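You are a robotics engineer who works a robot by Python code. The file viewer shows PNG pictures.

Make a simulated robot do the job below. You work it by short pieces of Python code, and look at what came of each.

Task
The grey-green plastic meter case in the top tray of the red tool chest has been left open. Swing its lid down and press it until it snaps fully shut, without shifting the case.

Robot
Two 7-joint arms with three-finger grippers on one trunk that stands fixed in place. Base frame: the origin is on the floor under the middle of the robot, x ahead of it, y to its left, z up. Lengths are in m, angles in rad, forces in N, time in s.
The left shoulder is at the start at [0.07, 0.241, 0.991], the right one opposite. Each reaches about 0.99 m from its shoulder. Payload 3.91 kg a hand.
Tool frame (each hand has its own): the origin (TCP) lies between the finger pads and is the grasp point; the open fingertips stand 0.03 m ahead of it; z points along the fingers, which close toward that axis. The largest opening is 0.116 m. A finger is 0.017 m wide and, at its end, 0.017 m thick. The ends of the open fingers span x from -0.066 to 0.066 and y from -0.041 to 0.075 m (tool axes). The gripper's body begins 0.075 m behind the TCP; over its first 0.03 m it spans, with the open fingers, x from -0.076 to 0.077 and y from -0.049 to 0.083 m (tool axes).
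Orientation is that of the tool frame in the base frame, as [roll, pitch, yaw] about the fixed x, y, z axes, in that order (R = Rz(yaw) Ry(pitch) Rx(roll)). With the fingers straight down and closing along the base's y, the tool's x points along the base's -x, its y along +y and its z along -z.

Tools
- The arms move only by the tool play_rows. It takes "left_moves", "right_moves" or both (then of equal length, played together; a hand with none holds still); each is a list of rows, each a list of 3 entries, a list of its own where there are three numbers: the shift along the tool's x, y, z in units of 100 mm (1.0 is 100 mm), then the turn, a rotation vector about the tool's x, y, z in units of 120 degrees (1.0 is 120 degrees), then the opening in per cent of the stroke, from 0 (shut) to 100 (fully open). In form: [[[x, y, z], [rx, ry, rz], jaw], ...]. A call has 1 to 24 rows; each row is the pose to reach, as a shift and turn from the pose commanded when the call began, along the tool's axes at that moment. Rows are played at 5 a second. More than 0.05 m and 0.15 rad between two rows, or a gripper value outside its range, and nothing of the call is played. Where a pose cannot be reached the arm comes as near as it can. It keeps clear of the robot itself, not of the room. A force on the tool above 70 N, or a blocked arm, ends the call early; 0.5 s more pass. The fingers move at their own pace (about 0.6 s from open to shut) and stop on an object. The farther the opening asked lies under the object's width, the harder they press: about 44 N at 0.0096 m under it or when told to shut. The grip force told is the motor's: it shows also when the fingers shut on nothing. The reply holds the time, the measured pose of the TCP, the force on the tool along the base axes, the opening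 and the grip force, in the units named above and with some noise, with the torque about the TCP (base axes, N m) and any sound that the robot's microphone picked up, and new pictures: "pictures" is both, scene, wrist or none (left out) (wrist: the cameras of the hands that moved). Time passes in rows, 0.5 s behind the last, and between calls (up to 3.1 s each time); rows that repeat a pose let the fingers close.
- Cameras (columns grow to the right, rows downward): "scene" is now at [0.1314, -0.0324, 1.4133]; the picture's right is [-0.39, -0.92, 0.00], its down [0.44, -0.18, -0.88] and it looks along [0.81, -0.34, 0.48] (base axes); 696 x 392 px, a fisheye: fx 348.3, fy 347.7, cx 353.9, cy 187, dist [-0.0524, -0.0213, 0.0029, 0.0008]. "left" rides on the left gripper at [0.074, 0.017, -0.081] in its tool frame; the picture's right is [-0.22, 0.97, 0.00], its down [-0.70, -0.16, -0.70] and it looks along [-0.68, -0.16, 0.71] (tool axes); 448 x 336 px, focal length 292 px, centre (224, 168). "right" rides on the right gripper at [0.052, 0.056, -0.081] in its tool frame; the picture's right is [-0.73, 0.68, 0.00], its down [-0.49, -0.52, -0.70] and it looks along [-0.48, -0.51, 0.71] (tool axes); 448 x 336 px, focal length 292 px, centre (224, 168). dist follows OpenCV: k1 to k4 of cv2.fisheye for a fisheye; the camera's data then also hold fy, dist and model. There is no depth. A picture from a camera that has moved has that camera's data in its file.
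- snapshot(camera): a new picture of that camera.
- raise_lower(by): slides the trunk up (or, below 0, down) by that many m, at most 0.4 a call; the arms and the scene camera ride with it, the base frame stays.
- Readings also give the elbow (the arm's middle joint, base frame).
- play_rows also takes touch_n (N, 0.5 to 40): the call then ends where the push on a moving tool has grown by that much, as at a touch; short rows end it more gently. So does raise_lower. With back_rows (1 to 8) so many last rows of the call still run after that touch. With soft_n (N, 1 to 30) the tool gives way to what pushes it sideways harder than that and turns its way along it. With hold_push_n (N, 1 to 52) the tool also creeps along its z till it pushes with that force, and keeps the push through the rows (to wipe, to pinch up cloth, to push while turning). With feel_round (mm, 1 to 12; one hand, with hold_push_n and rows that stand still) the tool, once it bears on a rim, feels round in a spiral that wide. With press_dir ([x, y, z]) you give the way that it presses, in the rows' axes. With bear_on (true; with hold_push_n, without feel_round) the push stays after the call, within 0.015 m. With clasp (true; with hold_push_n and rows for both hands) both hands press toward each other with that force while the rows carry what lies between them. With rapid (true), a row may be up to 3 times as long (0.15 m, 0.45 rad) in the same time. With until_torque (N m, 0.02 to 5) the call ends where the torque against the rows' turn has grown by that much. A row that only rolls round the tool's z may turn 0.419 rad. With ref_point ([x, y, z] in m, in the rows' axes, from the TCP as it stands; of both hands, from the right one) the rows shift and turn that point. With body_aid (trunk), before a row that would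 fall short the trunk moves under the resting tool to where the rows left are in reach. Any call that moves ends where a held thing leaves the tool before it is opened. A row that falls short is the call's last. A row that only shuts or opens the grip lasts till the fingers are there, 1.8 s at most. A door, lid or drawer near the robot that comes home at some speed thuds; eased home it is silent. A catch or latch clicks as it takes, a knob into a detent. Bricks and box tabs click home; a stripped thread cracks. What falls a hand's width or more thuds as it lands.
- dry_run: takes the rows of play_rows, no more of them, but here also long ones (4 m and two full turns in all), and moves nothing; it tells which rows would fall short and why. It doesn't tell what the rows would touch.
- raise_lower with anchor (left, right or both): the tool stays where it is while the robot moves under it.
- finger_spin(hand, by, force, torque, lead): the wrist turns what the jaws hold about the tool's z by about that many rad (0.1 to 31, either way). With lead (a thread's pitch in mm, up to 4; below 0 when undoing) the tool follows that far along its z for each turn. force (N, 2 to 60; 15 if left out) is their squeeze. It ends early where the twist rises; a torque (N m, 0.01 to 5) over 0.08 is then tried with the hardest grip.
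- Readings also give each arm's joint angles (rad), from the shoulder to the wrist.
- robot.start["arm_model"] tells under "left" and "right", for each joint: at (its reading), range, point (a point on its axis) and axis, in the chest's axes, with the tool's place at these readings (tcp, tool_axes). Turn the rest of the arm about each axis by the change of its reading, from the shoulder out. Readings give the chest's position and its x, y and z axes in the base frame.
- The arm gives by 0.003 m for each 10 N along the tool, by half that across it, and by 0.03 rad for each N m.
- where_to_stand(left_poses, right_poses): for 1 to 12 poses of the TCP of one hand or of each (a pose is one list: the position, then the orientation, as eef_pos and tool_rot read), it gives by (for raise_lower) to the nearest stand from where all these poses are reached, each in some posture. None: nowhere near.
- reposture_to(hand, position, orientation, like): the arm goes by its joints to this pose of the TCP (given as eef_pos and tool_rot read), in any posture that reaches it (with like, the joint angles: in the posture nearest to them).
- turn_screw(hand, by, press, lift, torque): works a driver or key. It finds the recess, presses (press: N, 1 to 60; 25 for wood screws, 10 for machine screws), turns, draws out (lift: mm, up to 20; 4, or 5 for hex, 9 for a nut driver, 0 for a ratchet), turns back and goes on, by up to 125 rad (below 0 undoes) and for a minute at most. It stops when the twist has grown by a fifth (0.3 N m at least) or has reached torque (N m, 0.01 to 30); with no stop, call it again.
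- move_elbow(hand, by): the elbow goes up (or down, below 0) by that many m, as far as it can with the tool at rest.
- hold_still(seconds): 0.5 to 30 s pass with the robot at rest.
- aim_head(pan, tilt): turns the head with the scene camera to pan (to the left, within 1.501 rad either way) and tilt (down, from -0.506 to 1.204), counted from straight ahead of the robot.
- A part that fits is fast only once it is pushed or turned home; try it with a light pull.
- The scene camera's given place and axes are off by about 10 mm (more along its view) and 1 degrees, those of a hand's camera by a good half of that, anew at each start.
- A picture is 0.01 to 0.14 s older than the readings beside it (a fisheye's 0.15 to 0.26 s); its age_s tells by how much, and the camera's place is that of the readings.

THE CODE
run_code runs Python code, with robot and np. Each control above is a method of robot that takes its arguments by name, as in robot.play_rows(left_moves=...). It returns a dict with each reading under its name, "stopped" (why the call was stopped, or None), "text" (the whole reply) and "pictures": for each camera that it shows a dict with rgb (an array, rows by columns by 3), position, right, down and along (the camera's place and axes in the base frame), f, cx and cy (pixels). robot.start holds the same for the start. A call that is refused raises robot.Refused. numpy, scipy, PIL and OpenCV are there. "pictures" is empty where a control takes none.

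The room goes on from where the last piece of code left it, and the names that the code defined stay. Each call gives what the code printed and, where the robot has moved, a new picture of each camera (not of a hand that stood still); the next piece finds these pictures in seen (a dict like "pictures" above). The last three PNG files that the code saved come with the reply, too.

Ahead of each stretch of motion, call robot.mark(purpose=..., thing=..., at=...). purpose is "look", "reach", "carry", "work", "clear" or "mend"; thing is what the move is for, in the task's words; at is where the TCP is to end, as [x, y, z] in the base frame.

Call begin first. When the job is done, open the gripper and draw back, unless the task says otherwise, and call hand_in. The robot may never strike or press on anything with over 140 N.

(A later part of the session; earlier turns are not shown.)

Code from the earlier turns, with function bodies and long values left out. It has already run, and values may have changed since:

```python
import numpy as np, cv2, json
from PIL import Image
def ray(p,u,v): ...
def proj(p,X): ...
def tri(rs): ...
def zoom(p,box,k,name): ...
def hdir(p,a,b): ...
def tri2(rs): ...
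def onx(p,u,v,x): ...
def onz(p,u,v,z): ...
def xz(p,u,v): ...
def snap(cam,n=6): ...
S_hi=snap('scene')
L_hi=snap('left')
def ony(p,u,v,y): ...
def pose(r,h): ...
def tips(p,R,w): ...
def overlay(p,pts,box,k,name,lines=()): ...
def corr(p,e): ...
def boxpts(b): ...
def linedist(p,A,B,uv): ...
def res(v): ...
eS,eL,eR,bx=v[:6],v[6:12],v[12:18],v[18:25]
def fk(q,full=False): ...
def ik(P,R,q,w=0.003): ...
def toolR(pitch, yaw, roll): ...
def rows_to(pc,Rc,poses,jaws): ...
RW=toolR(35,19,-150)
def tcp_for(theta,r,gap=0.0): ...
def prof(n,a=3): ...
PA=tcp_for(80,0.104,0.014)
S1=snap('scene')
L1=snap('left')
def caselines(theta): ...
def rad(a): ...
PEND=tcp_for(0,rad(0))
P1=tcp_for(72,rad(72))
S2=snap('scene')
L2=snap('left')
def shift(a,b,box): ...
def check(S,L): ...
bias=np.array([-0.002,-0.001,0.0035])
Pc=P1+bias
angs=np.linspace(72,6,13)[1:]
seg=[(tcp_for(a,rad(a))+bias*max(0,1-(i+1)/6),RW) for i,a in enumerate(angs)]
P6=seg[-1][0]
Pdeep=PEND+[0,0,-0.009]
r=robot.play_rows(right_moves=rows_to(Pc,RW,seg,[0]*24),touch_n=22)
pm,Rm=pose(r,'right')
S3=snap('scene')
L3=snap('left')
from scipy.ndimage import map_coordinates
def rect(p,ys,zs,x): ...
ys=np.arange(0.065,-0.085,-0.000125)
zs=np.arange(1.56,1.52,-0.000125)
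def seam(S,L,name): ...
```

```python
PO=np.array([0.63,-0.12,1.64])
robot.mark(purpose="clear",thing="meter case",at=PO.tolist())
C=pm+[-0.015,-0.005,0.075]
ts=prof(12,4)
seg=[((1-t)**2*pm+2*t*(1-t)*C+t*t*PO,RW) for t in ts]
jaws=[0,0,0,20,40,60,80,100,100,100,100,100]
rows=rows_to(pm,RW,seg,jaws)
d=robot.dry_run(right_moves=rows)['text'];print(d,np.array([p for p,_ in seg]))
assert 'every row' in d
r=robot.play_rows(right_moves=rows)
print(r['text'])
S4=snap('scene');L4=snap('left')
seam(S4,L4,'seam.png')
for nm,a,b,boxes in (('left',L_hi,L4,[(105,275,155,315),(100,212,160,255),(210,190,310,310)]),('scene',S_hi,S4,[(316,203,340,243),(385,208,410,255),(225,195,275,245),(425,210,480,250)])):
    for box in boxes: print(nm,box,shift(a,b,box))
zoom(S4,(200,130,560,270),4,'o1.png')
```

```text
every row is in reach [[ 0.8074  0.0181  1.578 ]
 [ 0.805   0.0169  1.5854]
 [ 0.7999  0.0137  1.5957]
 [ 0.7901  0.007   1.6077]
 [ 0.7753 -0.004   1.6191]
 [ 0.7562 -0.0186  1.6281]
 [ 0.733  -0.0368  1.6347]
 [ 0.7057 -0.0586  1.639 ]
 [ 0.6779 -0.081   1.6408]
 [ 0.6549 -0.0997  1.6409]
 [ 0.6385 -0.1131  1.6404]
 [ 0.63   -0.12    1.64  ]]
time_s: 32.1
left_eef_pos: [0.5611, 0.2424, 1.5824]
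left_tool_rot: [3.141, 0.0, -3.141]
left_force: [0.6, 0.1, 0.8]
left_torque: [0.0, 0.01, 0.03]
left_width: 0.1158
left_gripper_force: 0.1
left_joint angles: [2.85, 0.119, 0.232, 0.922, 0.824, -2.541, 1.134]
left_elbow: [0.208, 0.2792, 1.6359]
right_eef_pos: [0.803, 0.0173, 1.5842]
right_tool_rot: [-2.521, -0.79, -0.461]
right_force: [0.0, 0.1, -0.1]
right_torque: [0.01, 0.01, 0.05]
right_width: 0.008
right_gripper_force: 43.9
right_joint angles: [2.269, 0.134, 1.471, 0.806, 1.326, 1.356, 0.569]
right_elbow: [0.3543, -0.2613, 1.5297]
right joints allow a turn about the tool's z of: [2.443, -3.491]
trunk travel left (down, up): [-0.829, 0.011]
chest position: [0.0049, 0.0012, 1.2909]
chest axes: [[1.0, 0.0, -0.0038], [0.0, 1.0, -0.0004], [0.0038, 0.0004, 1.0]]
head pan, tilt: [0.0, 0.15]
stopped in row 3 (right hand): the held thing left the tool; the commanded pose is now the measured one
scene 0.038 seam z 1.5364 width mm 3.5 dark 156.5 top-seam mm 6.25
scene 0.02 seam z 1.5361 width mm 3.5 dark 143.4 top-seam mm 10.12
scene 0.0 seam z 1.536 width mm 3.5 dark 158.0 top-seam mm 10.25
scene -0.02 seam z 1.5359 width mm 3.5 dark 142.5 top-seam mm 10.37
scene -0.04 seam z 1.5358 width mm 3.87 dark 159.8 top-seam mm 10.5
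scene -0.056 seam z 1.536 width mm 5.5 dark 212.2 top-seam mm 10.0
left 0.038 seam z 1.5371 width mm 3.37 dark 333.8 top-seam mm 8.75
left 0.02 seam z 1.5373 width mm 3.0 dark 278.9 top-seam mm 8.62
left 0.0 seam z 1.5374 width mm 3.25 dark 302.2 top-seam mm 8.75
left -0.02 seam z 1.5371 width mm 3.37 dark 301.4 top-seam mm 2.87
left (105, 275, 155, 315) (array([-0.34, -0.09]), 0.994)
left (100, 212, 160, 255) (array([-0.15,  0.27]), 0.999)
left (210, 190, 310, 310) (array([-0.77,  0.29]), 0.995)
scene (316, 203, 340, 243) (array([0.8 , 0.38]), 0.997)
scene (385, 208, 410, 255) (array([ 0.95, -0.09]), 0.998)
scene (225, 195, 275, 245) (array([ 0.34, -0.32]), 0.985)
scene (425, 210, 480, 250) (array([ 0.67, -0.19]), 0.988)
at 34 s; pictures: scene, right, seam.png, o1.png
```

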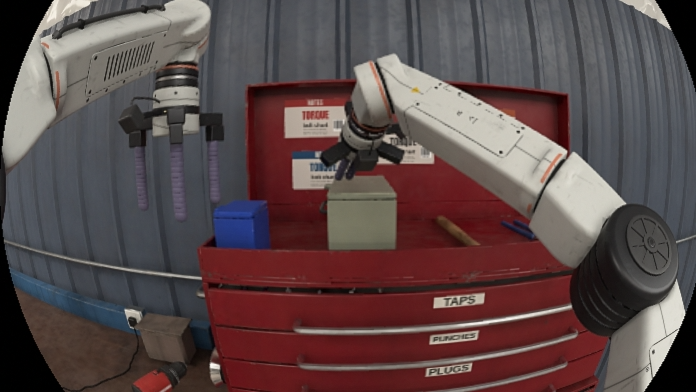

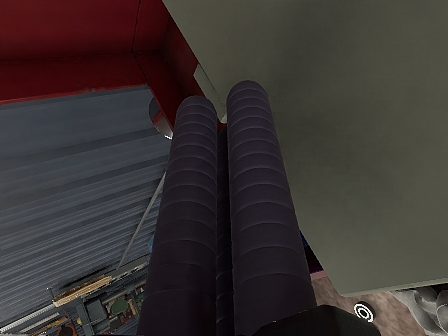

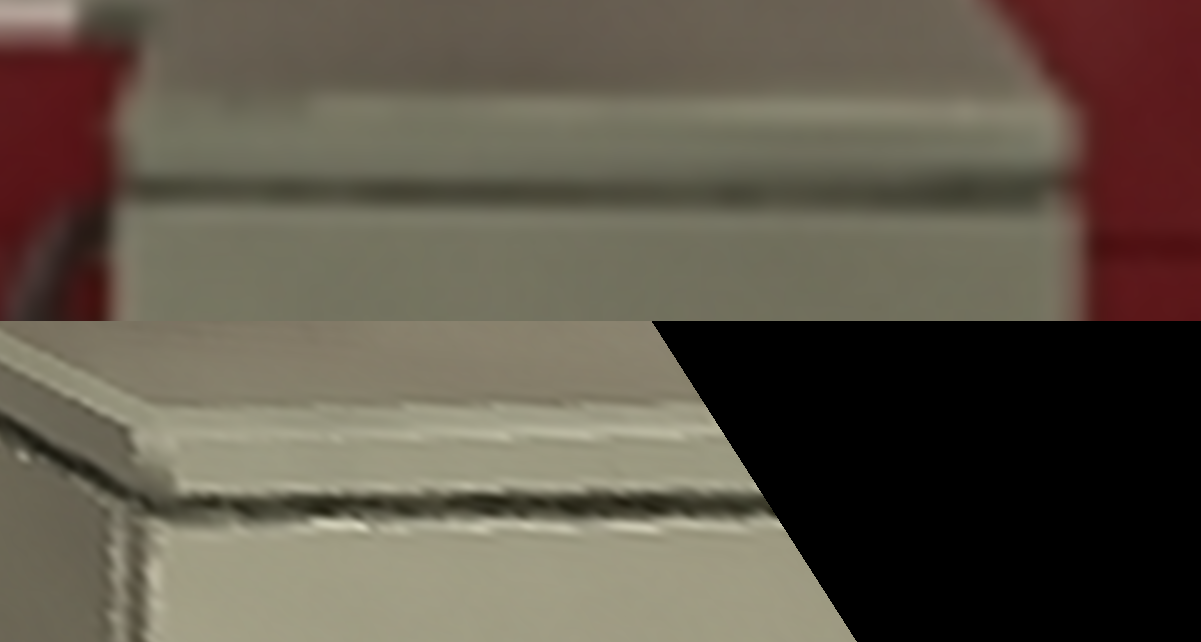

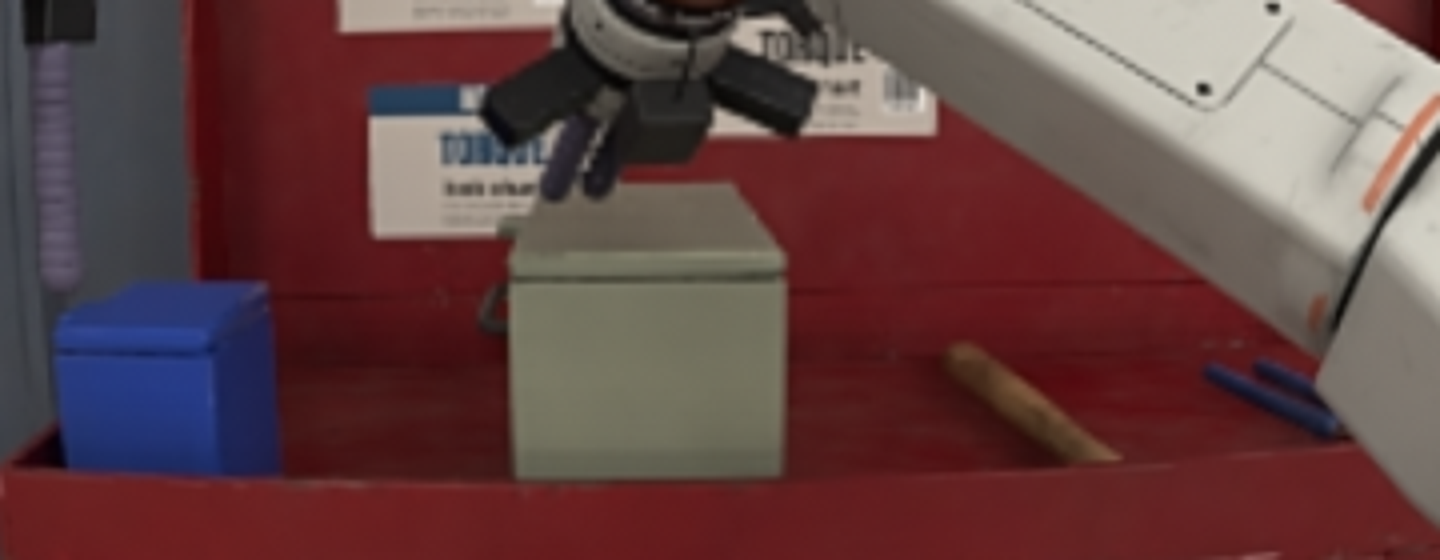

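```python
pm,Rm=pose(r,'right')
robot.mark(purpose="clear",thing="meter case",at=PO.tolist())
C=pm+[-0.025,-0.01,0.065]
ts=prof(11,3)
seg=[((1-t)**2*pm+2*t*(1-t)*C+t*t*PO,Rm) for t in ts]
jaws=[0,10,25,45,65,85,100,100,100,100,100]
r=robot.play_rows(right_moves=rows_to(pm,Rm,seg,jaws))
print(r['text'])
S5=snap('scene');L5=snap('left')
seam(S5,L5,'seam.png')
for nm,a,b,boxes in (('left',L_hi,L5,[(105,275,155,315),(100,212,160,255),(210,190,310,310)]),('scene',S_hi,S5,[(316,208,340,255),(385,208,410,255),(225,195,275,245),(285,315,340,340)])):
    for box in boxes:
        try: print(nm,box,shift(a,b,box))
        except Exception as e: print(nm,box,'hidden')
zoom(S5,(200,130,560,270),4,'o1.png')
```

```text
time_s: 37.7
left_eef_pos: [0.5631, 0.2411, 1.5827]
left_tool_rot: [3.139, 0.0, -3.141]
left_force: [0.8, 0.3, -0.6]
left_torque: [-0.01, -0.02, -0.03]
left_width: 0.1158
left_gripper_force: 0.1
left_joint angles: [2.847, 0.119, 0.232, 0.92, 0.824, -2.541, 1.134]
left_elbow: [0.2087, 0.2772, 1.6362]
right_eef_pos: [0.6307, -0.1196, 1.6417]
right_tool_rot: [-2.522, -0.788, -0.464]
right_force: [-0.4, 0.5, 0.6]
right_torque: [0.03, -0.01, 0.02]
right_width: 0.1161
right_gripper_force: 0.0
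right_joint angles: [2.534, 0.632, 1.482, 1.431, 1.328, 1.567, 0.637]
right_elbow: [0.2545, -0.4371, 1.5494]
right joints allow a turn about the tool's z of: [2.443, -3.665]
trunk travel left (down, up): [-0.829, 0.011]
chest position: [0.0056, 0.0, 1.291]
chest axes: [[1.0, -0.0001, -0.0034], [0.0001, 1.0, 0.0004], [0.0034, -0.0004, 1.0]]
head pan, tilt: [0.0, 0.15]
scene 0.038 seam z 1.5366 width mm 3.37 dark 199.0 top-seam mm 6.87
scene 0.02 seam z 1.5366 width mm 3.5 dark 142.6 top-seam mm 6.5
scene 0.0 seam z 1.5364 width mm 3.37 dark 154.6 top-seam mm 6.0
scene -0.02 seam z 1.5361 width mm 3.37 dark 163.9 top-seam mm 10.62
scene -0.04 seam z 1.5361 width mm 3.62 dark 138.4 top-seam mm 5.87
scene -0.056 seam z 1.5359 width mm 3.62 dark 192.4 top-seam mm 10.25
left 0.038 seam z 1.5359 width mm 3.0 dark 313.1 top-seam mm 9.0
left 0.02 seam z 1.5363 width mm 3.25 dark 261.7 top-seam mm 8.75
left 0.0 seam z 1.5364 width mm 3.37 dark 284.8 top-seam mm 8.87
left -0.02 seam z 1.5361 width mm 3.37 dark 308.0 top-seam mm 9.25
left (105, 275, 155, 315) (array([ 0.73, -0.28]), 0.992)
left (100, 212, 160, 255) (array([0.81, 0.11]), 0.998)
left (210, 190, 310, 310) (array([ 0.6 , -0.03]), 0.996)
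scene (316, 208, 340, 255) (array([ 0.24, -0.  ]), 0.998)
scene (385, 208, 410, 255) (array([0.25, 0.14]), 0.998)
scene (225, 195, 275, 245) (array([ 0.03, -0.21]), 0.993)
scene (285, 315, 340, 340) (array([0.23, 0.05]), 0.999)
at 38 s; pictures: scene, right, seam.png, o1.png
```

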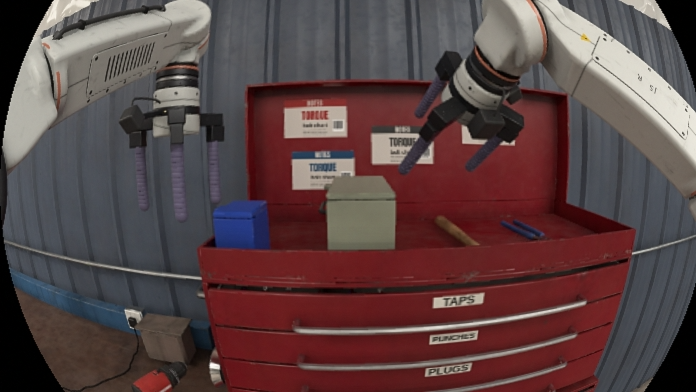

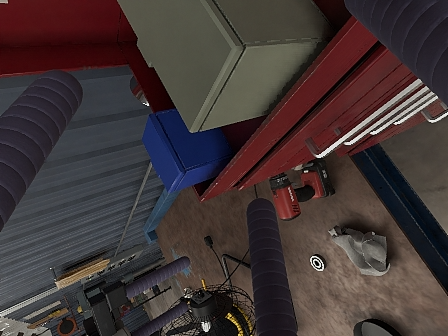

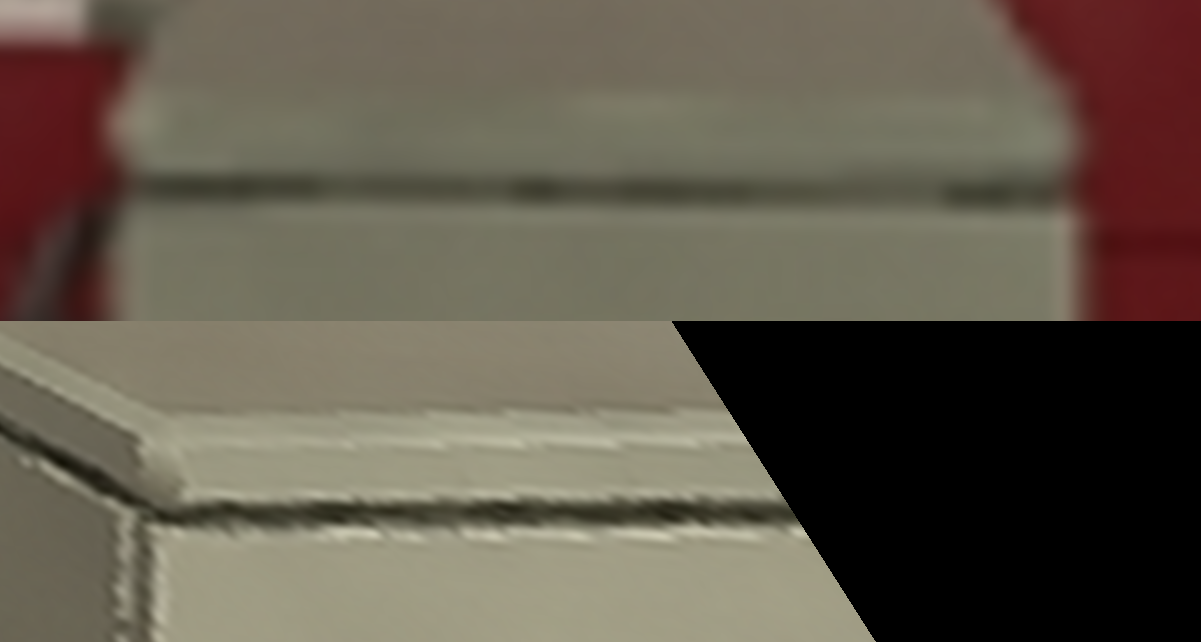

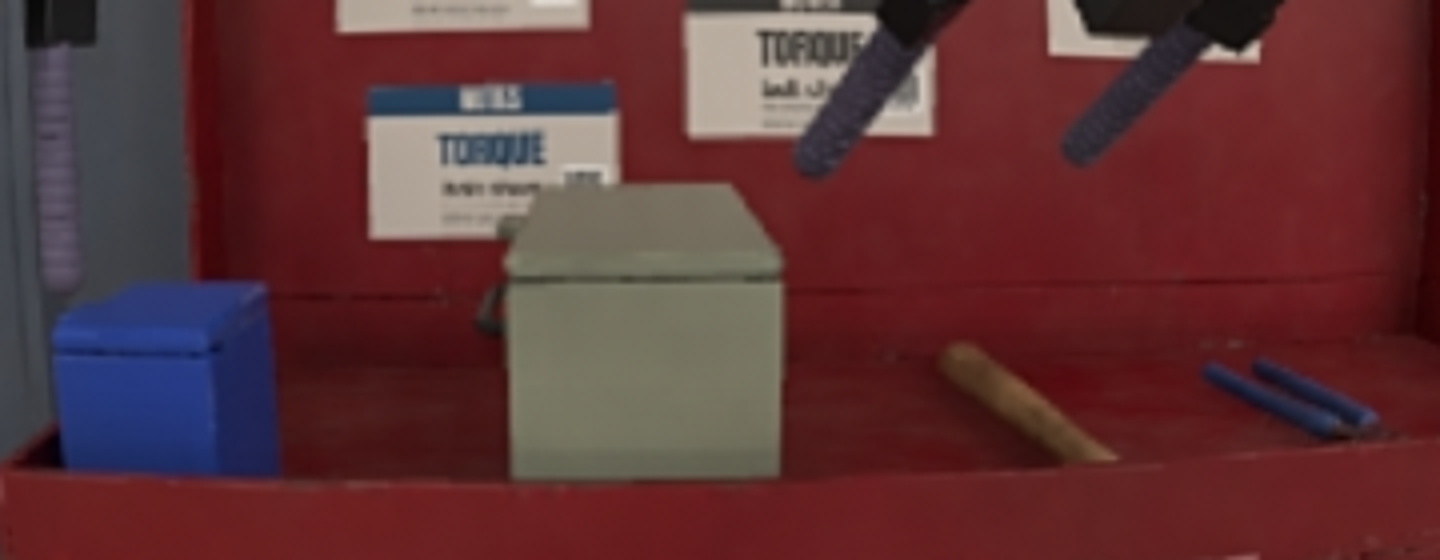

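Request:
hand_in()

```text
Handed in.
```

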